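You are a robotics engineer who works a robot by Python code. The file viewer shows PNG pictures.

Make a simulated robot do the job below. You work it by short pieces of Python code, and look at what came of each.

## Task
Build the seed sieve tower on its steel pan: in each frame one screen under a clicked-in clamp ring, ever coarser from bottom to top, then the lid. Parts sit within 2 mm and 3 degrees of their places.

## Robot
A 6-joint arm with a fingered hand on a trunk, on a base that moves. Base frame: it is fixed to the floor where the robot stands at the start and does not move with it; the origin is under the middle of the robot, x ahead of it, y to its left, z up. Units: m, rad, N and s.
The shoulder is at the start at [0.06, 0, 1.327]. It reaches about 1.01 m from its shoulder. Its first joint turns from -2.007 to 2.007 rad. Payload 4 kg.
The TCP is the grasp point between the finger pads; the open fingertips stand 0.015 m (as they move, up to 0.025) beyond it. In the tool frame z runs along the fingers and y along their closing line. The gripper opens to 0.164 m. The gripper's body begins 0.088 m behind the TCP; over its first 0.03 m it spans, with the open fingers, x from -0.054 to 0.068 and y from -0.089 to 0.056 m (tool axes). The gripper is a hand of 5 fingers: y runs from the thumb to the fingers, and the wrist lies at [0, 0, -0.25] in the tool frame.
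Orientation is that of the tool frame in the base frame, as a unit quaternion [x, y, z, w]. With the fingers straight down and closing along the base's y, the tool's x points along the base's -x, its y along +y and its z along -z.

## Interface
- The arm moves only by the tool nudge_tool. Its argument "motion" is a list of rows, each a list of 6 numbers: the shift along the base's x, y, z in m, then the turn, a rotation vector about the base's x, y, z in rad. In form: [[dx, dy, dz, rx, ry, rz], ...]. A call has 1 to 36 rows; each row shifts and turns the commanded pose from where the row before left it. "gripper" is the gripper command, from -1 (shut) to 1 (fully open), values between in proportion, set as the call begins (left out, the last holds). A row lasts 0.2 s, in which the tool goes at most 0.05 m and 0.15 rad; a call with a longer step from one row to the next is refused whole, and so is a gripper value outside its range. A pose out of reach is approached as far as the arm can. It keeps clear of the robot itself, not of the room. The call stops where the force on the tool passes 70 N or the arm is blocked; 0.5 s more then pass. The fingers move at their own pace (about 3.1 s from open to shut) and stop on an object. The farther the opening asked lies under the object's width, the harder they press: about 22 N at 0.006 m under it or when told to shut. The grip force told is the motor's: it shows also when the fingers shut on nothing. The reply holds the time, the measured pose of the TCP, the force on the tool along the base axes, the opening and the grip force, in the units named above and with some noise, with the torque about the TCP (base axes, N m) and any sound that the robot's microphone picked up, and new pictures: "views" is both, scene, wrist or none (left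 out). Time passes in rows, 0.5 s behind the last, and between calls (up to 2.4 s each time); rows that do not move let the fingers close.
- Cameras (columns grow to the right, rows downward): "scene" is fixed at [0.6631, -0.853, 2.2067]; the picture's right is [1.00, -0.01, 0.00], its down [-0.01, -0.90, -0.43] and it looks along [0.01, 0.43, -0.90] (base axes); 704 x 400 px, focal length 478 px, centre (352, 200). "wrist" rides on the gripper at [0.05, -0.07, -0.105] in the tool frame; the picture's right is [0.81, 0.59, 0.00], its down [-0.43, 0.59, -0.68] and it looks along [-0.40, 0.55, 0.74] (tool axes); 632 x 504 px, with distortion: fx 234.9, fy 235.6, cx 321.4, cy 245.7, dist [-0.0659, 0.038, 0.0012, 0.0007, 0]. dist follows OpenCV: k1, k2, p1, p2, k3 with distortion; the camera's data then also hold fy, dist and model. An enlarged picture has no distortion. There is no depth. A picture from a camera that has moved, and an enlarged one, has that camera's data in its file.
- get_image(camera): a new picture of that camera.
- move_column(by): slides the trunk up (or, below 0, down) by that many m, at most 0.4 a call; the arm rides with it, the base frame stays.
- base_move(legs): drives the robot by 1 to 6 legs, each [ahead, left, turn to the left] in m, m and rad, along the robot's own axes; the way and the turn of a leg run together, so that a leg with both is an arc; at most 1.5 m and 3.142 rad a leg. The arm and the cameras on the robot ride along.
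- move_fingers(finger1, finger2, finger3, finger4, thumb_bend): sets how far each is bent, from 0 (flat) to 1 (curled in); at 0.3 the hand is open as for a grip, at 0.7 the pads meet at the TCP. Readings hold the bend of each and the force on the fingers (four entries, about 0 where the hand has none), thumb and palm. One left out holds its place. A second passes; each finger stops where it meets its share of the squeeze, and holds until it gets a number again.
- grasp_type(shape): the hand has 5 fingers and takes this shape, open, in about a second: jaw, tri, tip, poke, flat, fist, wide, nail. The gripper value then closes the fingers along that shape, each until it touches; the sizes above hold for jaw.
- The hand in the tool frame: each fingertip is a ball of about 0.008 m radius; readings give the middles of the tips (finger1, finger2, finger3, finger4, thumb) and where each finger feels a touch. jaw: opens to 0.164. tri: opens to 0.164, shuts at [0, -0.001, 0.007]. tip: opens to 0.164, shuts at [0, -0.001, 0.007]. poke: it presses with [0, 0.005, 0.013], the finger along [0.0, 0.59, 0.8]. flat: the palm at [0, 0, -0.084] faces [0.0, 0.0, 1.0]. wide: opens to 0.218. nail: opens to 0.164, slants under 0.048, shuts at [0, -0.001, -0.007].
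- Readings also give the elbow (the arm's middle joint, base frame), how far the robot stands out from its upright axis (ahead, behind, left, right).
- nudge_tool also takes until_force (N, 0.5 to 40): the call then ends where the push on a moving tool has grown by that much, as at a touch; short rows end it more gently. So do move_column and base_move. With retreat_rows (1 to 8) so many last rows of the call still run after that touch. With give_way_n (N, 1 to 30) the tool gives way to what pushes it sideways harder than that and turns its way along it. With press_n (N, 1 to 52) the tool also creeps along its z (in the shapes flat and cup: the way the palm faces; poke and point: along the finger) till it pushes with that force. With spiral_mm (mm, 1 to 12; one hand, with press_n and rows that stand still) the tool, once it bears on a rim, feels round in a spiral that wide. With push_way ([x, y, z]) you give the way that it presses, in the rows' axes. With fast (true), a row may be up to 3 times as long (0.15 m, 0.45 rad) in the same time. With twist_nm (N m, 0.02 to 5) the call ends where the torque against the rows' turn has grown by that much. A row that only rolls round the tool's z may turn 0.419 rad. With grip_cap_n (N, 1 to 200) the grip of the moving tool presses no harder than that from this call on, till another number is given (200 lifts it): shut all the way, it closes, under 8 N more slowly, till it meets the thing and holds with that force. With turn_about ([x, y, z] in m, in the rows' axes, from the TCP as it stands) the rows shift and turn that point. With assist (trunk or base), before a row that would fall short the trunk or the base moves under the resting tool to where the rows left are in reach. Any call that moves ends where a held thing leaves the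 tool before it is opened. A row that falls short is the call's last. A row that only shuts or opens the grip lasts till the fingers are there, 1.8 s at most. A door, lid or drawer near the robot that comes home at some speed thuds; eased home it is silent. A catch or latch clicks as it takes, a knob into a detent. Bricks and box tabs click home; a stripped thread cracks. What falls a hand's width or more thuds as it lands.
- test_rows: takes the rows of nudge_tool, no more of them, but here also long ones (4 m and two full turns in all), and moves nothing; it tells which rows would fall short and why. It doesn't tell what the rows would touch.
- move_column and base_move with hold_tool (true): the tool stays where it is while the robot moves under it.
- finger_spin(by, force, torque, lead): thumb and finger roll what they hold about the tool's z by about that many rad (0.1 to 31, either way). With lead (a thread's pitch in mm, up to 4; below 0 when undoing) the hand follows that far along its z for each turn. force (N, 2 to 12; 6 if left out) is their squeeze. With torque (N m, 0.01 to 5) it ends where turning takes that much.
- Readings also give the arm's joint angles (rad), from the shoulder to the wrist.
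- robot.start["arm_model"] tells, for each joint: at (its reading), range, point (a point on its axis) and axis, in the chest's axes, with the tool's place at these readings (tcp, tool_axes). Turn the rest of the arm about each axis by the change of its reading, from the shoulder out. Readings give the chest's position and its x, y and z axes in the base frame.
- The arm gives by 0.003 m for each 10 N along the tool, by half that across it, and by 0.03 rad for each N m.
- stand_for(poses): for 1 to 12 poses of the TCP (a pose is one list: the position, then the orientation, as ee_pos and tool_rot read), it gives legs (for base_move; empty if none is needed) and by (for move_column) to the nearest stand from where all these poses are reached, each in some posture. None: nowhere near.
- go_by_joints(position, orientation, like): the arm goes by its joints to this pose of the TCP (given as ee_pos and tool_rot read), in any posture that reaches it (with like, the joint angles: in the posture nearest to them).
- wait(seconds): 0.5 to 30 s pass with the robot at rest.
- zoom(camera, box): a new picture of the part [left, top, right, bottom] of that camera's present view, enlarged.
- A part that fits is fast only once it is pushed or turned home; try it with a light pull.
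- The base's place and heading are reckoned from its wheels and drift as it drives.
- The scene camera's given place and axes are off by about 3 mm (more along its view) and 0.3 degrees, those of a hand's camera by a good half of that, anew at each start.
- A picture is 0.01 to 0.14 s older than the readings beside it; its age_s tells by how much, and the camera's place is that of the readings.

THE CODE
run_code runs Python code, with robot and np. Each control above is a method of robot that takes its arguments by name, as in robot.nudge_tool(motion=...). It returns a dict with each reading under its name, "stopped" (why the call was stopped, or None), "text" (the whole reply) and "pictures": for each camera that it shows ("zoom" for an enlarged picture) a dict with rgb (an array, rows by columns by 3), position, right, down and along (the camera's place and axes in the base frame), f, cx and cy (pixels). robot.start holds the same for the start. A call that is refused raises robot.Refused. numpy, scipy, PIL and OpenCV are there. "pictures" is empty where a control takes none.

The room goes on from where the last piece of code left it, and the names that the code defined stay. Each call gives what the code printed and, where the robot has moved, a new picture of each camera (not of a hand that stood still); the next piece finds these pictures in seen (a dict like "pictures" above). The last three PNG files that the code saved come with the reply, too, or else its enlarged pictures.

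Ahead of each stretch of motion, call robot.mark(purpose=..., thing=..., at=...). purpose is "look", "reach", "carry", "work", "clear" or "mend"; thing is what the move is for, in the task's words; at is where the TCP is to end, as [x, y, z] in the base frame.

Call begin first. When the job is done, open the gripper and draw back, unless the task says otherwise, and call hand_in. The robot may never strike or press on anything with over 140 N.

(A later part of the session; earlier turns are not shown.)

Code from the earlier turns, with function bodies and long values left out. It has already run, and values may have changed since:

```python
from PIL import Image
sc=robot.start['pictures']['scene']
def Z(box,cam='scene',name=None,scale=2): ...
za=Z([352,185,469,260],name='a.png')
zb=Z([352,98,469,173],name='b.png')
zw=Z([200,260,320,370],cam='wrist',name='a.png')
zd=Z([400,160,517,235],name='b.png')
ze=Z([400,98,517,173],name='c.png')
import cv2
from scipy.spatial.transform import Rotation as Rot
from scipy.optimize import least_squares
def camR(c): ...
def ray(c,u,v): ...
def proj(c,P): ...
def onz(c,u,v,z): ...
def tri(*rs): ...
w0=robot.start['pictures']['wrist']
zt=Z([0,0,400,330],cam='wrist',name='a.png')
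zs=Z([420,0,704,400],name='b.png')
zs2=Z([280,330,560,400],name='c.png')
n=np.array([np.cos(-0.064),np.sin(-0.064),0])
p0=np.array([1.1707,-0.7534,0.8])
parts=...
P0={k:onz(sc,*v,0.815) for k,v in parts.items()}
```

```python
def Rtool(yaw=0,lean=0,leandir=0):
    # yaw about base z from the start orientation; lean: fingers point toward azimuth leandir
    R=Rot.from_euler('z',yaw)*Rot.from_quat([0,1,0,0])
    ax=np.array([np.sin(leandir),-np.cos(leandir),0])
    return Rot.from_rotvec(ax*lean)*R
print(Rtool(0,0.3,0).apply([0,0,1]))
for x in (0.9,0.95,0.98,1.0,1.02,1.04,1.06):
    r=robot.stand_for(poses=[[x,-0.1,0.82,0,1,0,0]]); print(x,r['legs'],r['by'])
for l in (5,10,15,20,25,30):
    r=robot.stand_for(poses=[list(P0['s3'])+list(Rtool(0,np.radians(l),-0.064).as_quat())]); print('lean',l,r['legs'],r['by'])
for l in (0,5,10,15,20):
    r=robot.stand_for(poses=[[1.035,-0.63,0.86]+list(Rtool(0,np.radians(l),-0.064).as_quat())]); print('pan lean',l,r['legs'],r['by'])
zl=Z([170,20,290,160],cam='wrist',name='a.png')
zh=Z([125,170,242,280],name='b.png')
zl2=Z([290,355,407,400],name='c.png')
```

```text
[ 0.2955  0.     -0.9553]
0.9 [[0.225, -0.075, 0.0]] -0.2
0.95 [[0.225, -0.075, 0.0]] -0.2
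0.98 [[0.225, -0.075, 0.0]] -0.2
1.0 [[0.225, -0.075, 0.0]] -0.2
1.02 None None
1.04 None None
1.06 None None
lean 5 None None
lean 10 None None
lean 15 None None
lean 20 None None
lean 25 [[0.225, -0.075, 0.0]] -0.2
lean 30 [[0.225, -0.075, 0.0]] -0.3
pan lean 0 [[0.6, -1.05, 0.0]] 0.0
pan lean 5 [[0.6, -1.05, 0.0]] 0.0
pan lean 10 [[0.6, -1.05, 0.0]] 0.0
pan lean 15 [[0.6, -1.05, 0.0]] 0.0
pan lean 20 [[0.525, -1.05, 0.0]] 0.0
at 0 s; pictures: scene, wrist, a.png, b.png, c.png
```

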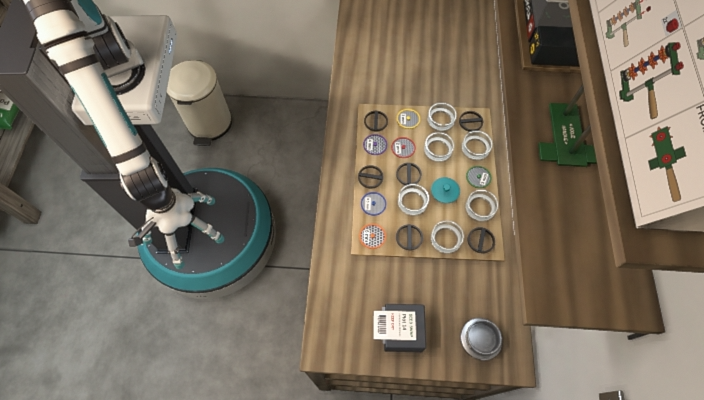

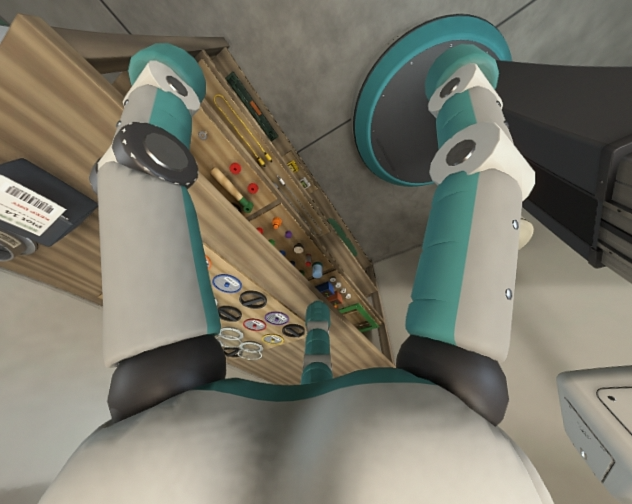

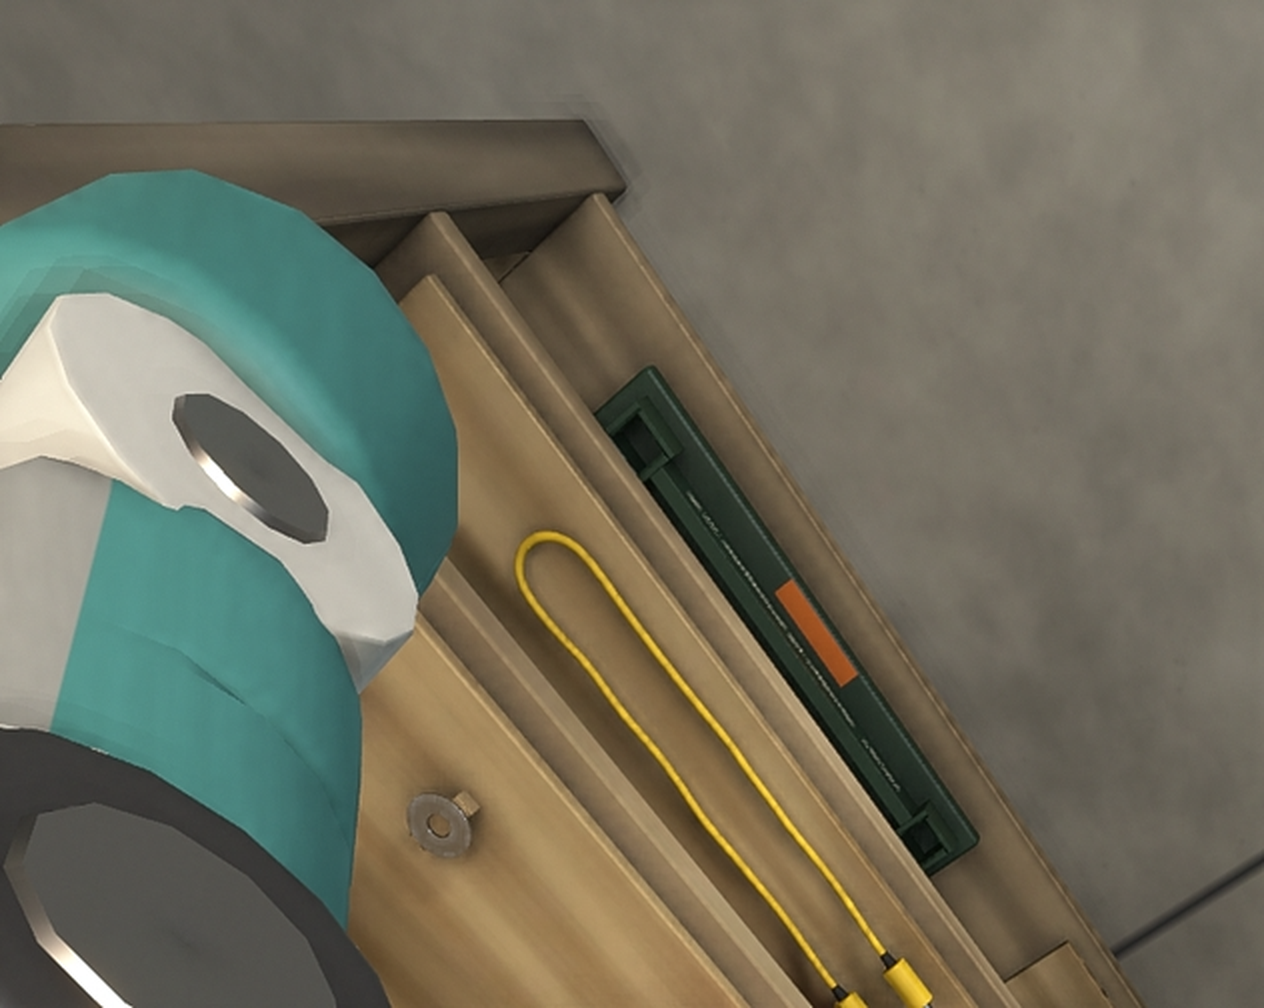

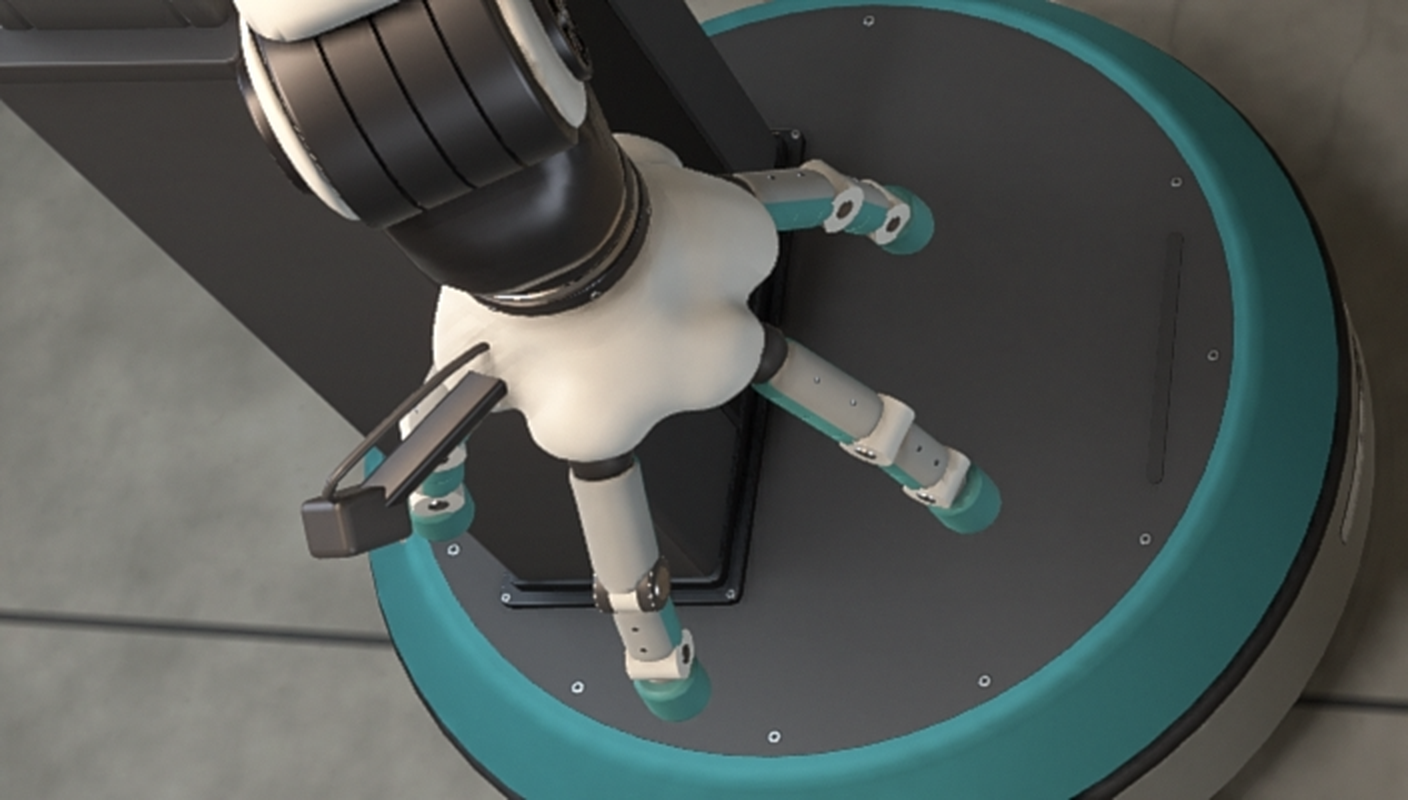

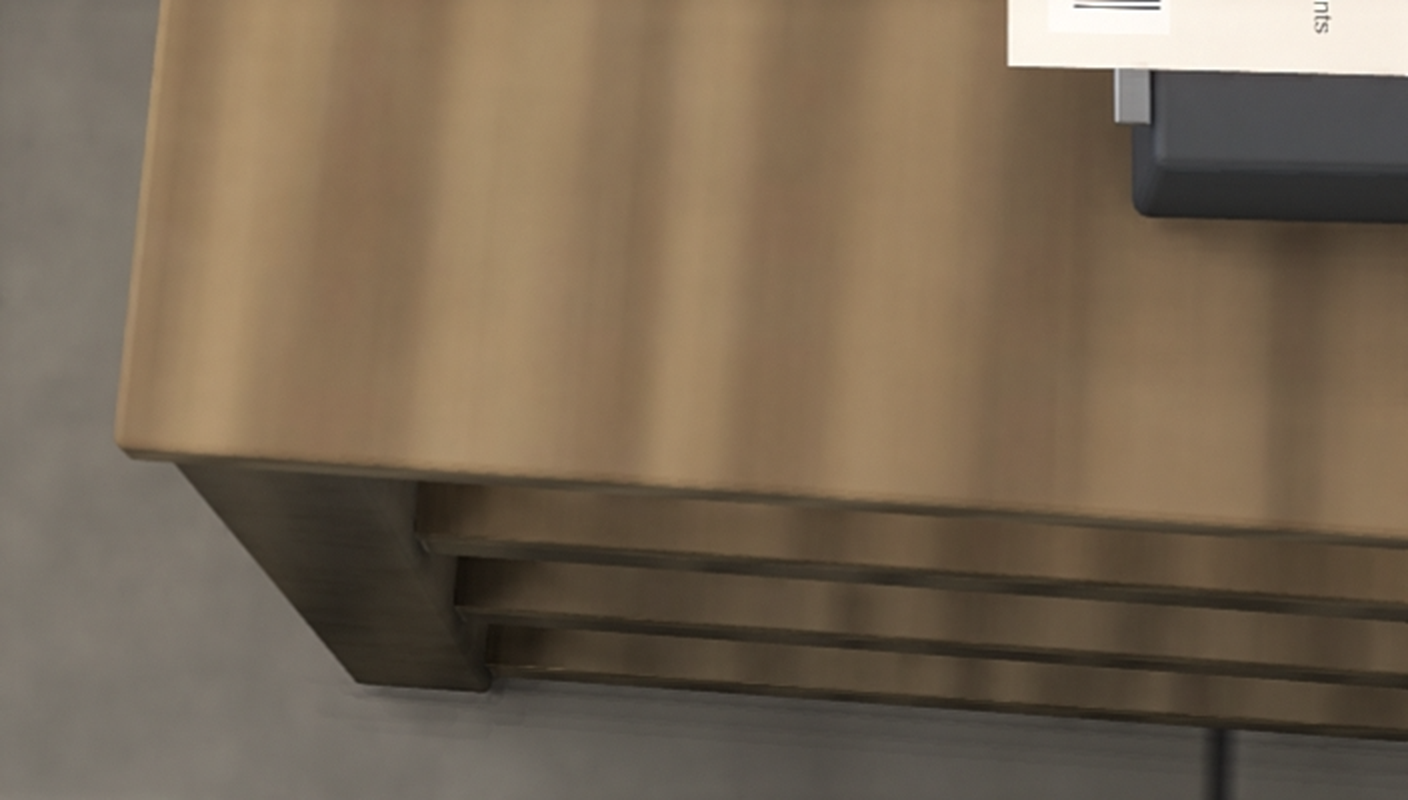

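```python
ee=np.array(robot.start['ee_pos'])
for zt_ in (1.03,1.0):
  for x in (0.76,0.78,0.79,0.80,0.81,0.82):
    r=robot.test_rows(motion=[list(np.array([0.6,0,zt_])-ee)+[0,0,0],[x-0.6,0,0,0,0,0]])
    print(zt_,x,r['text'][:400].replace('\n',' | '))
print(r.keys())
print('leg foot',onz(zl,628/2,188/2,0),onz(zl,585/2,121/2,0),onz(zl2,357/2,683/2,0),onz(zl2,490/2,691/2,0))
print('leg corner tri',tri(ray(zl,585/2,121/2),ray(zl2,357/2,683/2)))
```

```text
1.03 0.76 every row is in reach | fingertips at the last pose, as now bent (base frame): [[0.676, -0.027, 1.024], [0.708, 0.074, 1.024], [0.814, 0.074, 1.024], [0.846, -0.027, 1.024], [0.761, -0.089, 1.024]]
1.03 0.78 every row is in reach | fingertips at the last pose, as now bent (base frame): [[0.696, -0.027, 1.024], [0.728, 0.074, 1.024], [0.834, 0.074, 1.024], [0.866, -0.027, 1.024], [0.781, -0.089, 1.024]]
1.03 0.79 every row is in reach | fingertips at the last pose, as now bent (base frame): [[0.706, -0.027, 1.024], [0.738, 0.074, 1.024], [0.844, 0.074, 1.024], [0.876, -0.027, 1.024], [0.791, -0.089, 1.024]]
1.03 0.8 every row is in reach | fingertips at the last pose, as now bent (base frame): [[0.716, -0.027, 1.024], [0.748, 0.074, 1.024], [0.854, 0.074, 1.024], [0.886, -0.027, 1.024], [0.801, -0.089, 1.024]]
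1.03 0.81 every row is in reach | fingertips at the last pose, as now bent (base frame): [[0.726, -0.027, 1.024], [0.758, 0.074, 1.024], [0.864, 0.074, 1.024], [0.896, -0.027, 1.024], [0.811, -0.089, 1.024]]
1.03 0.82 every row is in reach | fingertips at the last pose, as now bent (base frame): [[0.736, -0.027, 1.024], [0.768, 0.074, 1.024], [0.874, 0.074, 1.024], [0.906, -0.027, 1.024], [0.821, -0.089, 1.024]]
1.0 0.76 every row is in reach | fingertips at the last pose, as now bent (base frame): [[0.676, -0.027, 0.994], [0.708, 0.074, 0.994], [0.814, 0.074, 0.994], [0.846, -0.027, 0.994], [0.761, -0.089, 0.994]]
1.0 0.78 every row is in reach | fingertips at the last pose, as now bent (base frame): [[0.696, -0.027, 0.994], [0.728, 0.074, 0.994], [0.834, 0.074, 0.994], [0.866, -0.027, 0.994], [0.781, -0.089, 0.994]]
1.0 0.79 every row is in reach | fingertips at the last pose, as now bent (base frame): [[0.706, -0.027, 0.994], [0.738, 0.074, 0.994], [0.844, 0.074, 0.994], [0.876, -0.027, 0.994], [0.791, -0.089, 0.994]]
1.0 0.8 every row is in reach | fingertips at the last pose, as now bent (base frame): [[0.716, -0.027, 0.994], [0.748, 0.074, 0.994], [0.854, 0.074, 0.994], [0.886, -0.027, 0.994], [0.801, -0.089, 0.994]]
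1.0 0.81 every row is in reach | fingertips at the last pose, as now bent (base frame): [[0.726, -0.027, 0.994], [0.758, 0.074, 0.994], [0.864, 0.074, 0.994], [0.896, -0.027, 0.994], [0.811, -0.089, 0.994]]
1.0 0.82 every row is in reach | fingertips at the last pose, as now bent (base frame): [[0.736, -0.027, 0.994], [0.768, 0.074, 0.994], [0.874, 0.074, 0.994], [0.906, -0.027, 0.994], [0.821, -0.089, 0.994]]
dict_keys(['stopped', 'text', 'every row is in reach', 'fingertips at the last pose, as now bent (base frame)', 'pictures'])
leg foot [ 0.5316 -0.6631  0.    ] [ 0.5282 -0.6956  0.    ] [ 0.526  -0.7013  0.    ] [ 0.5735 -0.7046  0.    ]
leg corner tri (array([ 0.5275, -0.6987, -0.0044]), [0.0029, 0.0029])
at 0 s; pictures: scene, wrist
```

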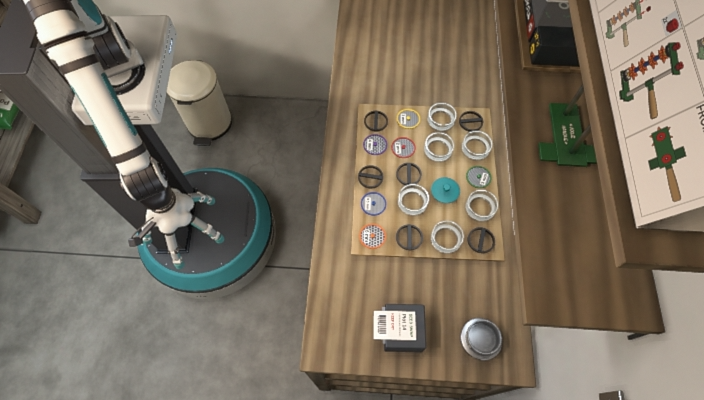

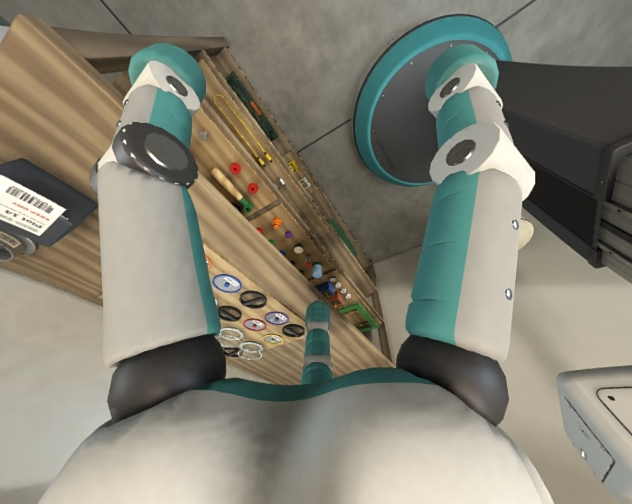

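```python
from scipy.ndimage import map_coordinates, gaussian_filter
def Zat(P,cam='scene',c=None,hw=None,nimg=1):
    # zoom centred on a world point
    if cam=='scene':
        u,v=proj(sc,P)[0]; hw=hw or 58.5; hh=hw*400/704; W,H=704,400
    else:
        u,v=proj(c,P)[0]; hw=hw or 53; hh=hw*504/632; W,H=632,504
    u=np.clip(u,hw,W-hw); v=np.clip(v,hh,H-hh)
    box=[int(round(u-hw)),int(round(v-hh)),int(round(u+hw)),int(round(v+hh))]
    zs_=[robot.zoom(camera=cam,box=box)['pictures']['zoom'] for i in range(nimg)]
    z=dict(zs_[0]); z['rgb']=np.mean([a['rgb'] for a in zs_],0)
    z['position']=np.mean([a['position'] for a in zs_],0)
    return z
def circ(cx,cy,z,r,N=120,a=None):
    a=np.linspace(0,2*np.pi,N,endpoint=False) if a is None else a
    return np.stack([cx+r*np.cos(a),cy+r*np.sin(a),np.full(len(a),z)],1)
def overlay(c,circs,name=None,crop=None,scale=4,pts=None):
    im=np.clip(c['rgb'],0,255).astype(np.uint8)
    x0,y0=0,0
    if crop is not None:
        u,v=proj(c,crop[0])[0]; h=crop[1]
        x0=int(u-h); y0=int(v-h)
        im=cv2.copyMakeBorder(im,500,500,500,500,cv2.BORDER_CONSTANT)[y0+500:y0+500+2*h,x0+500:x0+500+2*h]
    im=cv2.resize(im,None,fx=scale,fy=scale,interpolation=cv2.INTER_CUBIC)
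    cols=[(255,0,0),(0,255,0),(0,80,255),(255,0,255),(0,255,255),(255,255,0)]
    for i,cc in enumerate(circs):
        uv=(proj(c,circ(*cc,N=72))-[x0,y0])*scale-0.5
        for p in uv:
            if abs(p).max()<1e4: cv2.circle(im,(int(round(p[0])),int(round(p[1]))),1,cols[i%6],-1)
    if pts is not None:
        for p in (proj(c,pts)-[x0,y0])*scale-0.5:
            if abs(p).max()<1e4: cv2.drawMarker(im,(int(round(p[0])),int(round(p[1]))),(255,0,0),cv2.MARKER_CROSS,12,1)
    if name: Image.fromarray(im).save(name)
    return im
ZS={k:Zat(P0[k],nimg=3) for k in P0}
P0['pan']=np.array([1.03,-0.63,0.82]); ZS['pan']=Zat(P0['pan'],nimg=3)
overlay(ZS['f6'],[],'a.png',crop=(P0['f6']+[0,0,0.01],115),scale=5)
overlay(ZS['r5'],[],'b.png',crop=(P0['r5'],100),scale=5)
zw2=Zat(P0['f2'],'wrist',w0,hw=53,nimg=4)
overlay(zw2,[],'c.png',crop=(P0['f2']+[0,0.04,0.01],170),scale=4)
print({k:v for k,v in ZS['f6'].items() if k!='rgb'})
```

```text
{'position': array([ 0.6631, -0.853 ,  2.2067]), 'right': array([ 0.9999, -0.0135,  0.    ]), 'down': array([-0.0122, -0.9018, -0.4321]), 'along': array([ 0.0058,  0.432 , -0.9018]), 'f': 2875.0, 'cx': -216.6, 'cy': -28.6, 'age_s': 0.051}
at 0 s; pictures: a.png, b.png, c.png
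```

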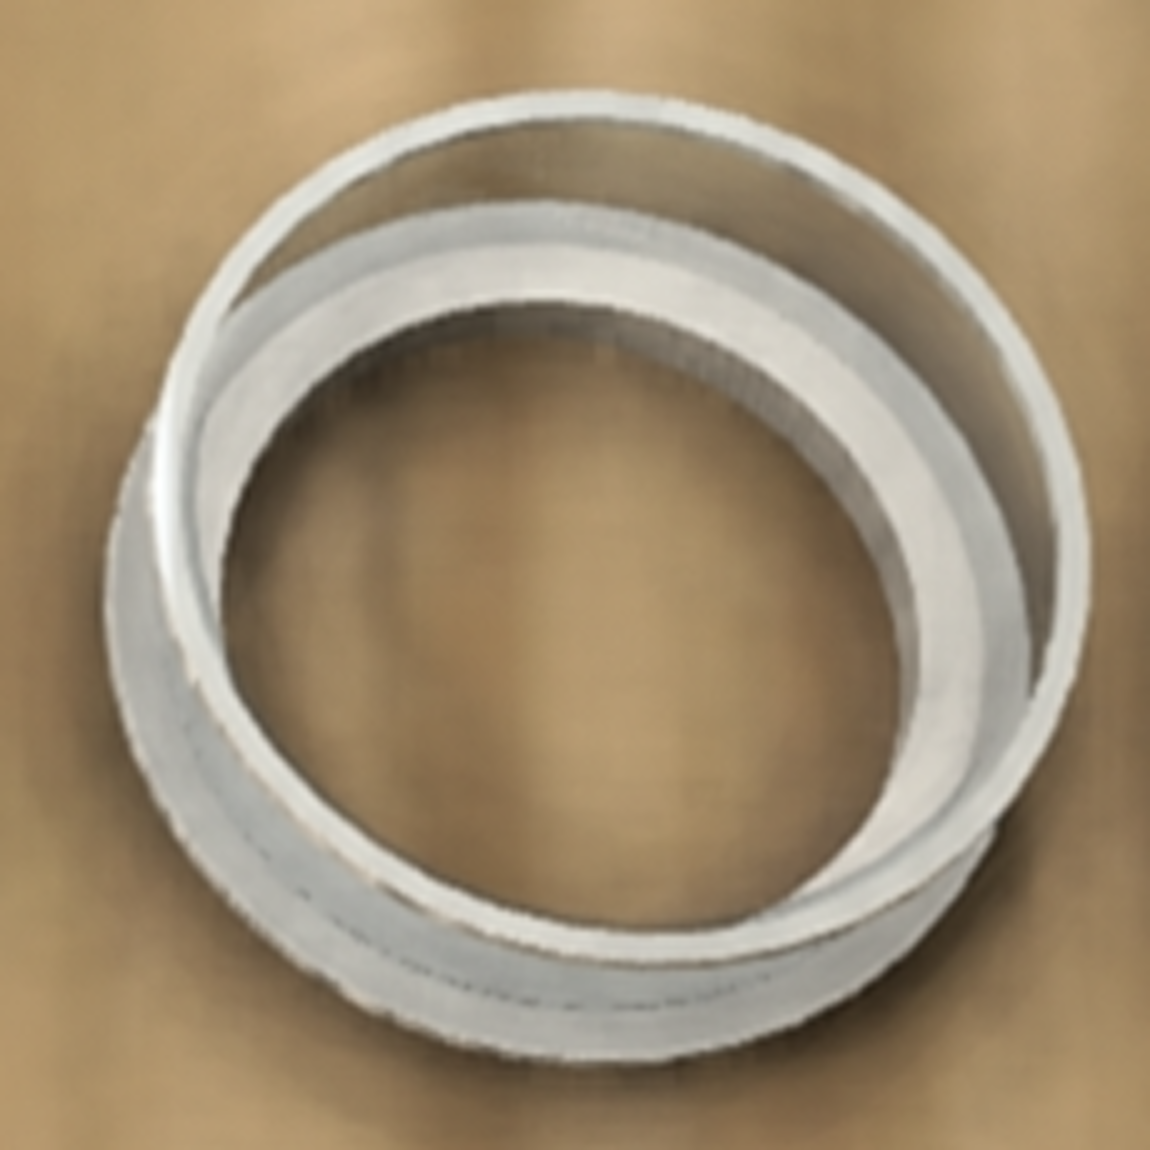

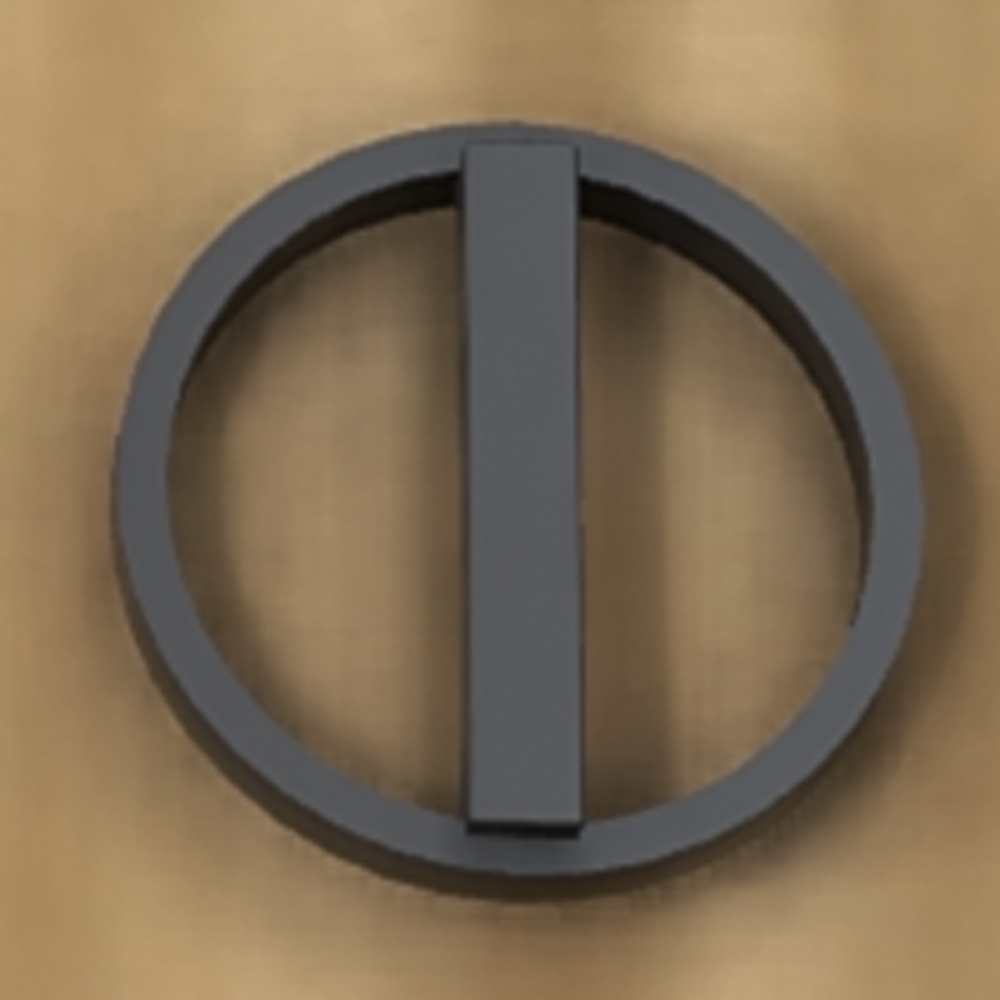

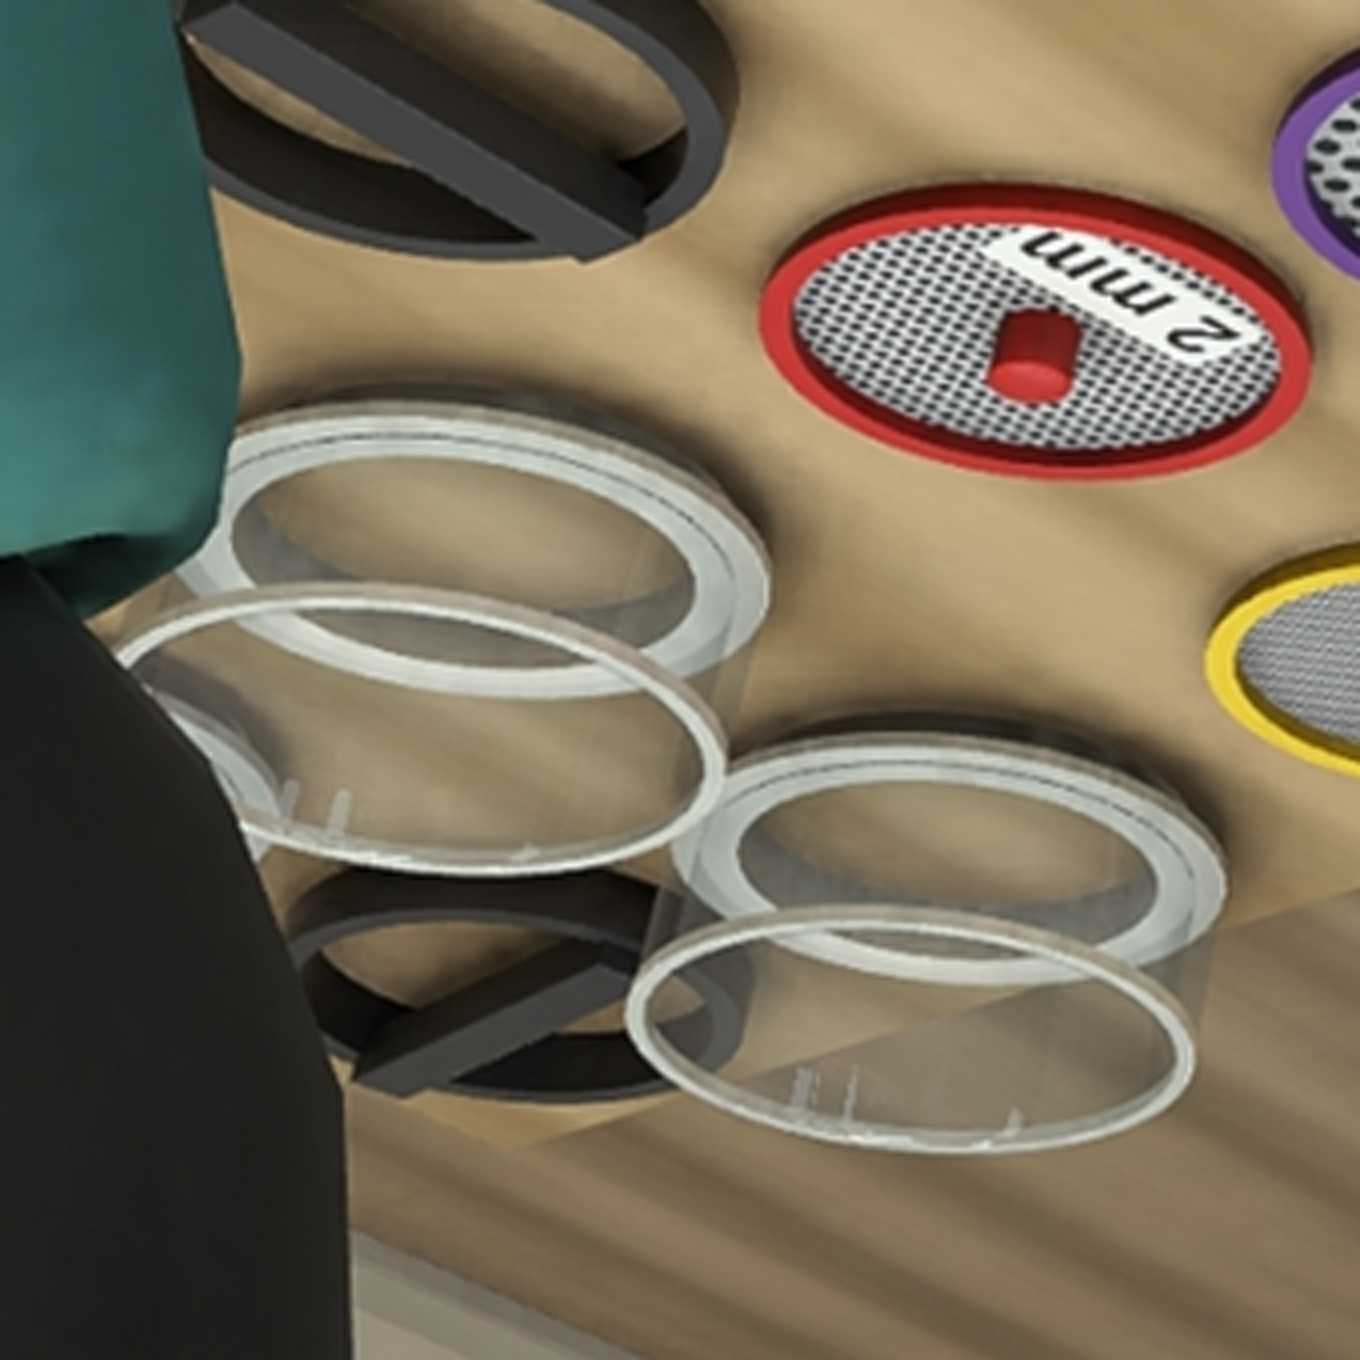

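```python
def feat(c,kind):
    key='_f_'+kind
    if key in c: return c[key]
    im=np.asarray(c['rgb'],float)+2; R,G,B=im[...,0],im[...,1],im[...,2]
    if kind=='white': f=B
    elif kind=='dark': f=-R
    elif kind=='lum': f=im.mean(2)
    elif kind=='grey': f=200*B/R
    elif kind=='s05': f=200*(B-R)/(B+R)
    elif kind=='s1': f=200*(G-B)/(G+B)
    elif kind=='s2': f=200*(R-G)/(R+G)
    elif kind=='s3': f=200*(G-R)/(G+R)
    elif kind=='s4': f=200*(B-G)/(B+G)
    elif kind=='s6': f=200*(R-B)/(R+B)
    elif kind=='lid': f=200*(G-R)/(G+R)
    if kind in('s05','s1','s2','s3','s4','s6','lid'):
        f={'s05':B-R,'s1':G-B,'s2':R-G,'s3':G-R,'s4':B-G,'s6':R-B,'lid':G-R}[kind]
    c[key]=gaussian_filter(f,0.7); return c[key]
def edges(c,cc,kind,sign,win=4,side=None,N=120,thr=3,sector=None):
    # sign +1: feature high inside the circle; -1: high outside. side 'far'/'near' relative to camera
    cx,cy,z,r=cc; a=np.linspace(0,2*np.pi,N,endpoint=False)
    if side:
        d=np.array(c['position'])[:2]-[cx,cy]; D=np.linalg.norm(d)
        cs=(np.cos(a)*d[0]+np.sin(a)*d[1]-r)/max(D,1e-6)
        a=a[cs>0.1] if side=='near' else a[cs<-0.1]
    if sector is not None: a=a[sector(a)]
    if len(a)==0: return np.zeros((0,2))
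    p=proj(c,circ(cx,cy,z,r,a=a)); p2=proj(c,circ(cx,cy,z,r,a=a+1e-3)); po=proj(c,circ(cx,cy,z,r+1e-3,a=a))
    t=p2-p; t/=np.linalg.norm(t,axis=1)[:,None]; nn=np.stack([t[:,1],-t[:,0]],1); nn*=np.sign(((po-p)*nn).sum(1))[:,None]
    s=np.arange(-win-1,win+1.01,0.25); f=feat(c,kind); H,W=f.shape; out=[]
    for pi,ni,ti in zip(p,nn,t):
        if not(win+3<pi[0]<W-win-3 and win+3<pi[1]<H-win-3): continue
        v=0
        for k in(-1,0,1):
            q=pi[None]+s[:,None]*ni+k*ti-0.5; v=v+map_coordinates(f,[q[:,1],q[:,0]],order=1)/3
        g=-sign*(v[4:]-v[:-4]); ss=s[2:-2]; i=np.argmax(g)
        if g[i]<thr or i<2 or i>len(g)-3: continue
        lo,hi=max(0,i-4),min(len(g),i+5); w=np.clip(g[lo:hi]-0.6*g[i],0,None)
        out.append(pi+ni*(ss[lo:hi]@w/w.sum()))
    return np.array(out).reshape(-1,2)
def rays(c,uv):
    if c.get('dist') is not None:
        K=np.array([[c['f'],0,c['cx']],[0,c.get('fy',c['f']),c['cy']],[0,0,1]])
        p=cv2.undistortPointsIter(uv[:,None].astype(float),K,np.array(c['dist']),None,None,(3,50,1e-9))[:,0]
    else: p=(uv-[c['cx'],c['cy']])/c['f']
    return np.c_[p,np.ones(len(p))]@camR(c)
def cres(o,d,cc):
    cx,cy,z,r=cc; P=o+d*((z-o[2])/d[:,2])[:,None]; q=P[:,:2]-[cx,cy]; rr=np.linalg.norm(q,axis=1)
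    nr=q/rr[:,None]; w=1/np.sqrt(1+((nr*d[:,:2]).sum(1)/d[:,2])**2)
    return (rr-r)*w*1000
def fit(views,model,x0,wins=(8,4,2.5),verbose=False,fs=0.2):
    # model(x,viewindex)-> list of (circle,kind,sign,side[,sector])
    x=np.array(x0,float)
    for win in wins:
        E=[]
        for vi,c in enumerate(views):
            for j,m in enumerate(model(x,vi)):
                uv=edges(c,m[0],m[1],m[2],win,m[3],sector=m[4] if len(m)>4 else None)
                if len(uv): E.append((vi,j,np.array(c['position'],float),rays(c,uv)))
        def res(x):
            ms={vi:model(x,vi) for vi in range(len(views))}
            return np.concatenate([cres(o,d,ms[vi][j][0]) for vi,j,o,d in E])
        s=least_squares(res,x,loss='cauchy',f_scale=fs*win/2.5,x_scale=1e-3); x=s.x
    r=res(x)
    return x,dict(n=len(r),inl=int((abs(r)<0.35).sum()),med=round(float(np.median(abs(r))),3))
# frame rim, both views
def m_rim(x,vi): return [((x[0],x[1],x[2],x[3]),'white',1,'far'),((x[0],x[1],x[2],x[4]),'white',-1,'near')]
for k,ps,pw in [('f2',None,(420/4,735/4)),('f1',None,(910/4,1035/4))]:
    u,v=proj(zw2,P0['f2']+[0,0.04,0.01])[0]; x0,y0=int(u-170),int(v-170)
    q={'f2':(504,497),'f1':(533,173)}[k]
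    p,e=tri(ray(ze,q[0]/2,q[1]/2),ray(zw2,x0+pw[0],y0+pw[1])); print(k,p,e)
    x,i=fit([ZS[k],zw2],m_rim,[*p,0.047,0.044],wins=(5,3,2)); print(x,i)
    x,i=fit([ZS[k]],lambda y,vi:m_rim([y[0],y[1],x[2],y[2],y[3]],0),[x[0],x[1],0.047,0.044],wins=(5,3,2)); print(x,i)
```

```text
f2 [ 0.9669 -0.0024  0.8507] [0.0003, 0.0003]
[ 0.9664 -0.0032  0.8524  0.0473  0.0439] {'n': 203, 'inl': 182, 'med': 0.064}
[ 0.9664 -0.0032  0.0472  0.0439] {'n': 111, 'inl': 98, 'med': 0.08}
f1 [0.9875 0.1179 0.8522] [0.0007, 0.0007]
[0.9878 0.1188 0.8524 0.0476 0.0435] {'n': 219, 'inl': 185, 'med': 0.112}
[0.9878 0.1194 0.0472 0.0439] {'n': 113, 'inl': 108, 'med': 0.049}
at 0 s; pictures: none, as the robot has not moved
```

```python
ZR=0.8524
F={}
for k in ['f1','f2','f3','f4','f5','f6']:
    q={'f1':(ze,533,173),'f2':(ze,504,497),'f3':(ze,912,480),'f4':(zd,228,402),'f5':(zd,965,465),'f6':(za,1105,536)}[k]
    p=onz(q[0],q[1]/2,q[2]/2,ZR)
    x,i=fit([ZS[k]],lambda y,vi:m_rim([y[0],y[1],ZR,y[2],y[3]],0),[p[0],p[1],0.047,0.044],wins=(5,3,2)); F[k]=x[:2]
    x2,i2=fit([ZS[k]],lambda y,vi:[((x[0],x[1],y[0],y[1]),'white',-1,'far')],[0.821,0.035],wins=(5,3,2))
    x3,i3=fit([ZS[k]],lambda y,vi:[((x[0],x[1],y[0],y[1]),'white',1,'far')],[0.821,0.047],wins=(4,3,2))
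    x4,i4=fit([ZS[k]],lambda y,vi:[((x[0],x[1],y[0],y[1]),'white',1,'near')],[0.818,0.047],wins=(4,3,2))
    x5,i5=fit([ZS[k]],lambda y,vi:[((x[0],x[1],ZR,y[0]),'white',-1,'far')],[0.044],wins=(3,2))
    print(k,x,i,'ledge in',x2,i2['inl'],'flange far',x3,i3['inl'],'near',x4,i4['inl'],x5)
k='f6';c_=F[k]
overlay(ZS[k],[(*c_,ZR,0.0472),(*c_,ZR,0.0439),(*c_,*x2),(*c_,*x3),(*c_,*x4),(*c_,x2[0],0.0415)],'a.png',crop=(P0['f6']+[0,0,0.01],115),scale=5)
overlay(ZS['s6'],[],'b.png',crop=(P0['s6'],100),scale=5)
overlay(ZS['pan'],[],'c.png',crop=(P0['pan'],135),scale=4)
```

```text
f1 [0.9878 0.1194 0.0472 0.0439] {'n': 113, 'inl': 108, 'med': 0.049} ledge in [0.8239 0.0357] 57 flange far [0.8235 0.0471] 51 near [0.8235 0.0473] 46 [0.0441]
f2 [ 0.9664 -0.0032  0.0472  0.0439] {'n': 111, 'inl': 98, 'med': 0.08} ledge in [0.8238 0.0357] 58 flange far [0.8235 0.047 ] 48 near [0.8234 0.0473] 44 [0.0441]
f3 [1.0948 0.0016 0.0472 0.0441] {'n': 112, 'inl': 111, 'med': 0.029} ledge in [0.8237 0.0357] 57 flange far [0.8231 0.0472] 51 near [0.8235 0.0474] 50 [0.0441]
f4 [ 0.8668 -0.1982  0.0472  0.044 ] {'n': 111, 'inl': 101, 'med': 0.041} ledge in [0.824  0.0357] 57 flange far [0.8235 0.0471] 49 near [0.8235 0.0474] 48 [0.0441]
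f5 [ 1.0817 -0.2213  0.0472  0.044 ] {'n': 111, 'inl': 107, 'med': 0.049} ledge in [0.824  0.0357] 58 flange far [0.8232 0.0472] 50 near [0.8233 0.0473] 42 [0.0442]
f6 [ 0.9616 -0.3261  0.0472  0.044 ] {'n': 111, 'inl': 106, 'med': 0.06} ledge in [0.8243 0.0356] 57 flange far [0.8234 0.0471] 49 near [0.8225 0.0473] 51 [0.0442]
at 0 s; pictures: a.png, b.png, c.png
```

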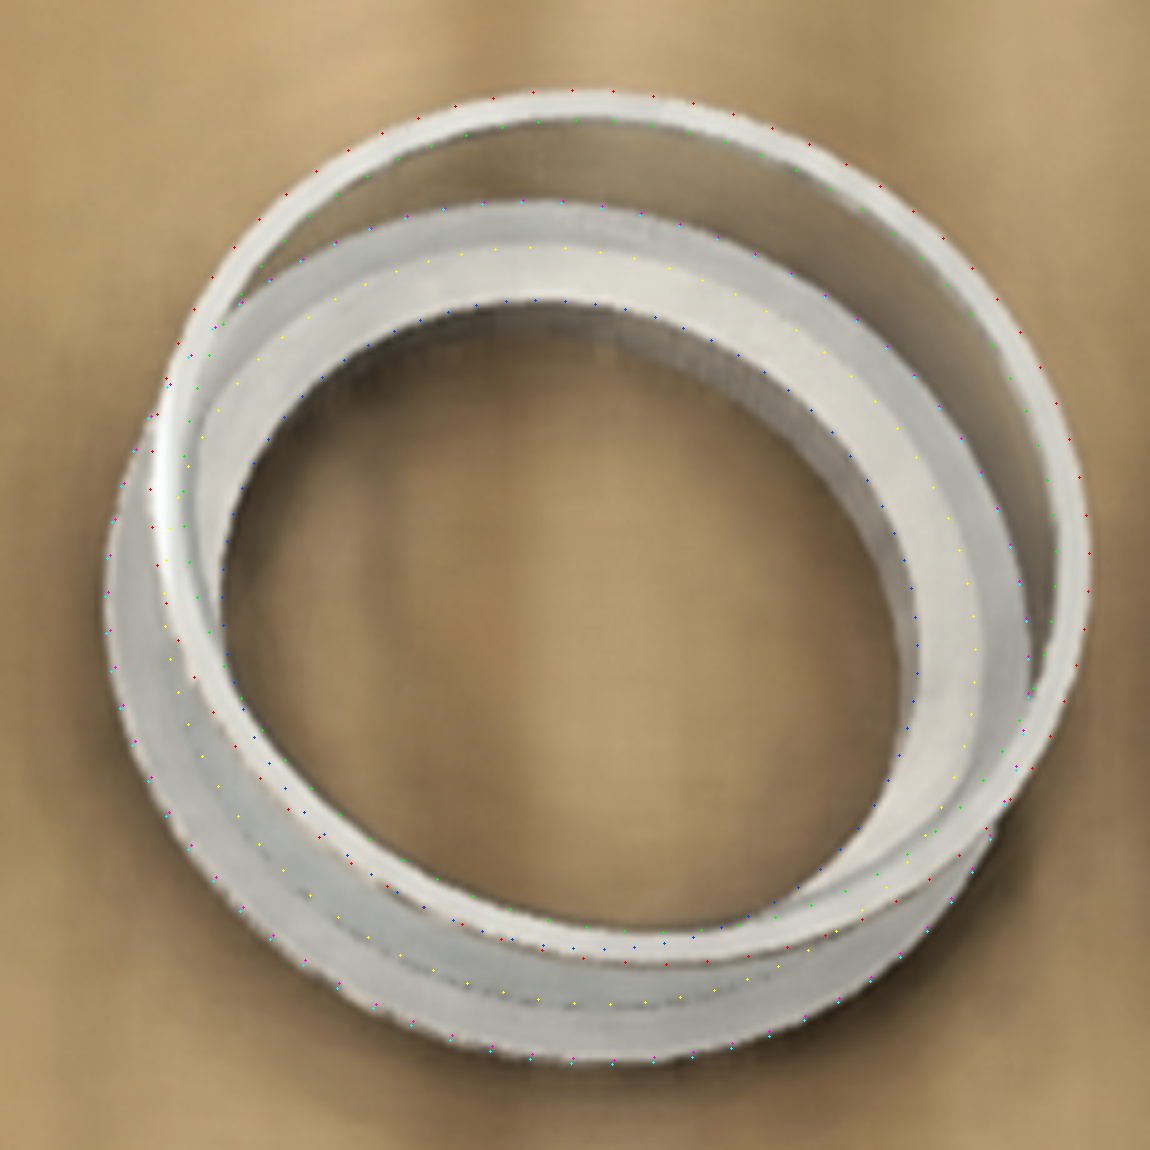

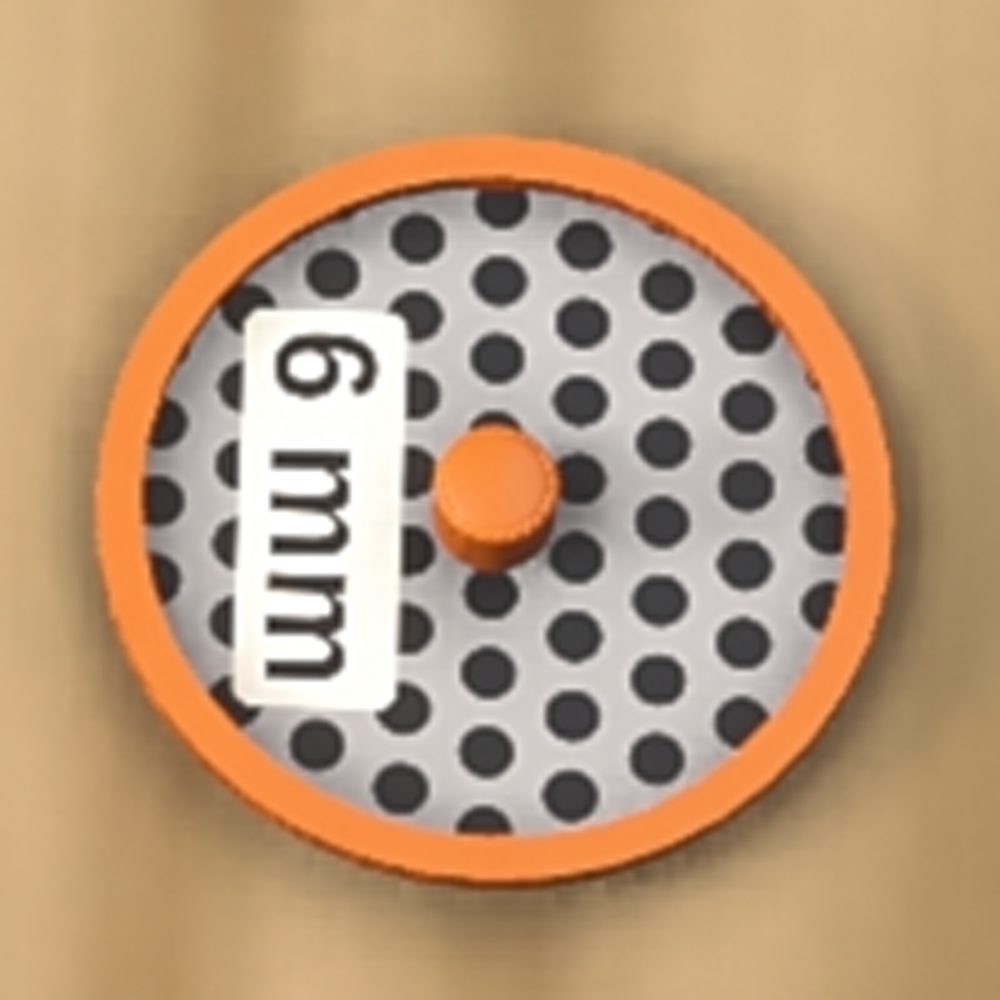

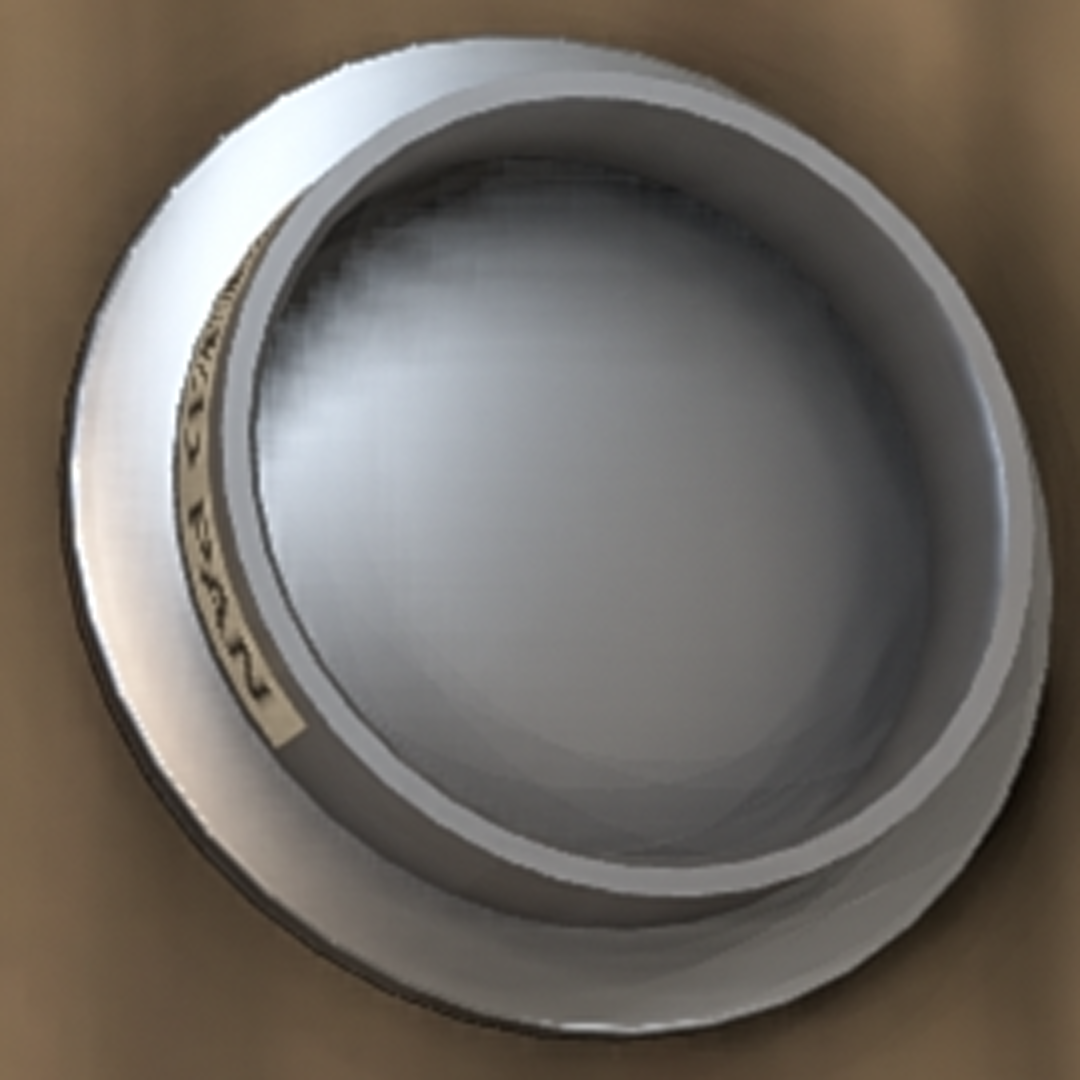

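```python
S={}
zw3=Zat(P0['s05'],'wrist',w0,hw=53,nimg=3)
zw4=Zat(P0['s4'],'wrist',w0,hw=53,nimg=3)
for k,zz in [('s05',zw3),('s4',zw4),('s2',zw4),('s1',zw4)]:
    def m(x,vi): return [((x[0],x[1],x[2],x[3]),k,1,'far'),((x[0],x[1],x[2],x[4]),k,-1,'near'),((x[0],x[1],x[5],x[3]),k,1,'near')]
    p={'s05':(0.7412,-0.1996),'s4':(0.7544,0.0219),'s2':(0.8496,0.0086),'s1':(0.8744,0.1255)}[k]
    x,i=fit([ZS[k],zz],m,[*p,0.8135,0.0412,0.0362,0.809],wins=(4,3,2)); print(k,x,i)
for k,zz in [('r3',zw3),('r1',zw4),('r4',zw4)]:
    def m(x,vi): return [((x[0],x[1],x[2],x[3]),'dark',1,'far'),((x[0],x[1],x[2],x[4]),'dark',-1,'near'),((x[0],x[1],x[5],x[3]),'dark',1,'near'),((x[0],x[1],x[5],x[4]),'dark',-1,'far')]
    x,i=fit([ZS[k],zz],m,[*P0[k][:2],0.820,0.0415,0.036,0.809],wins=(8,5,3,2)); print(k,x,i)
    if k=='r3': overlay(zz,[a[0] for a in m(x,0)],'a.png',crop=(P0[k]+[0,-0.04,0],170),scale=4)
```

```text
s05 [ 0.7412 -0.2004  0.8165  0.0415  0.0369  0.8152] {'n': 226, 'inl': 202, 'med': 0.085}
s4 [0.7542 0.0204 0.8197 0.0416 0.0366 0.82  ] {'n': 336, 'inl': 287, 'med': 0.111}
s2 [0.8497 0.0077 0.8194 0.0414 0.0366 0.8194] {'n': 334, 'inl': 315, 'med': 0.102}
s1 [0.8742 0.1252 0.8195 0.0415 0.0366 0.8193] {'n': 335, 'inl': 276, 'med': 0.106}
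r3 [ 0.7347 -0.1053  0.8256  0.0414  0.0361  0.8155] {'n': 378, 'inl': 245, 'med': 0.177}
r1 [0.7601 0.1153 0.8257 0.0415 0.0364 0.8156] {'n': 393, 'inl': 271, 'med': 0.181}
r4 [ 0.8612 -0.0969  0.8251  0.0416  0.0364  0.8151] {'n': 321, 'inl': 246, 'med': 0.131}
at 0 s; pictures: a.png
```

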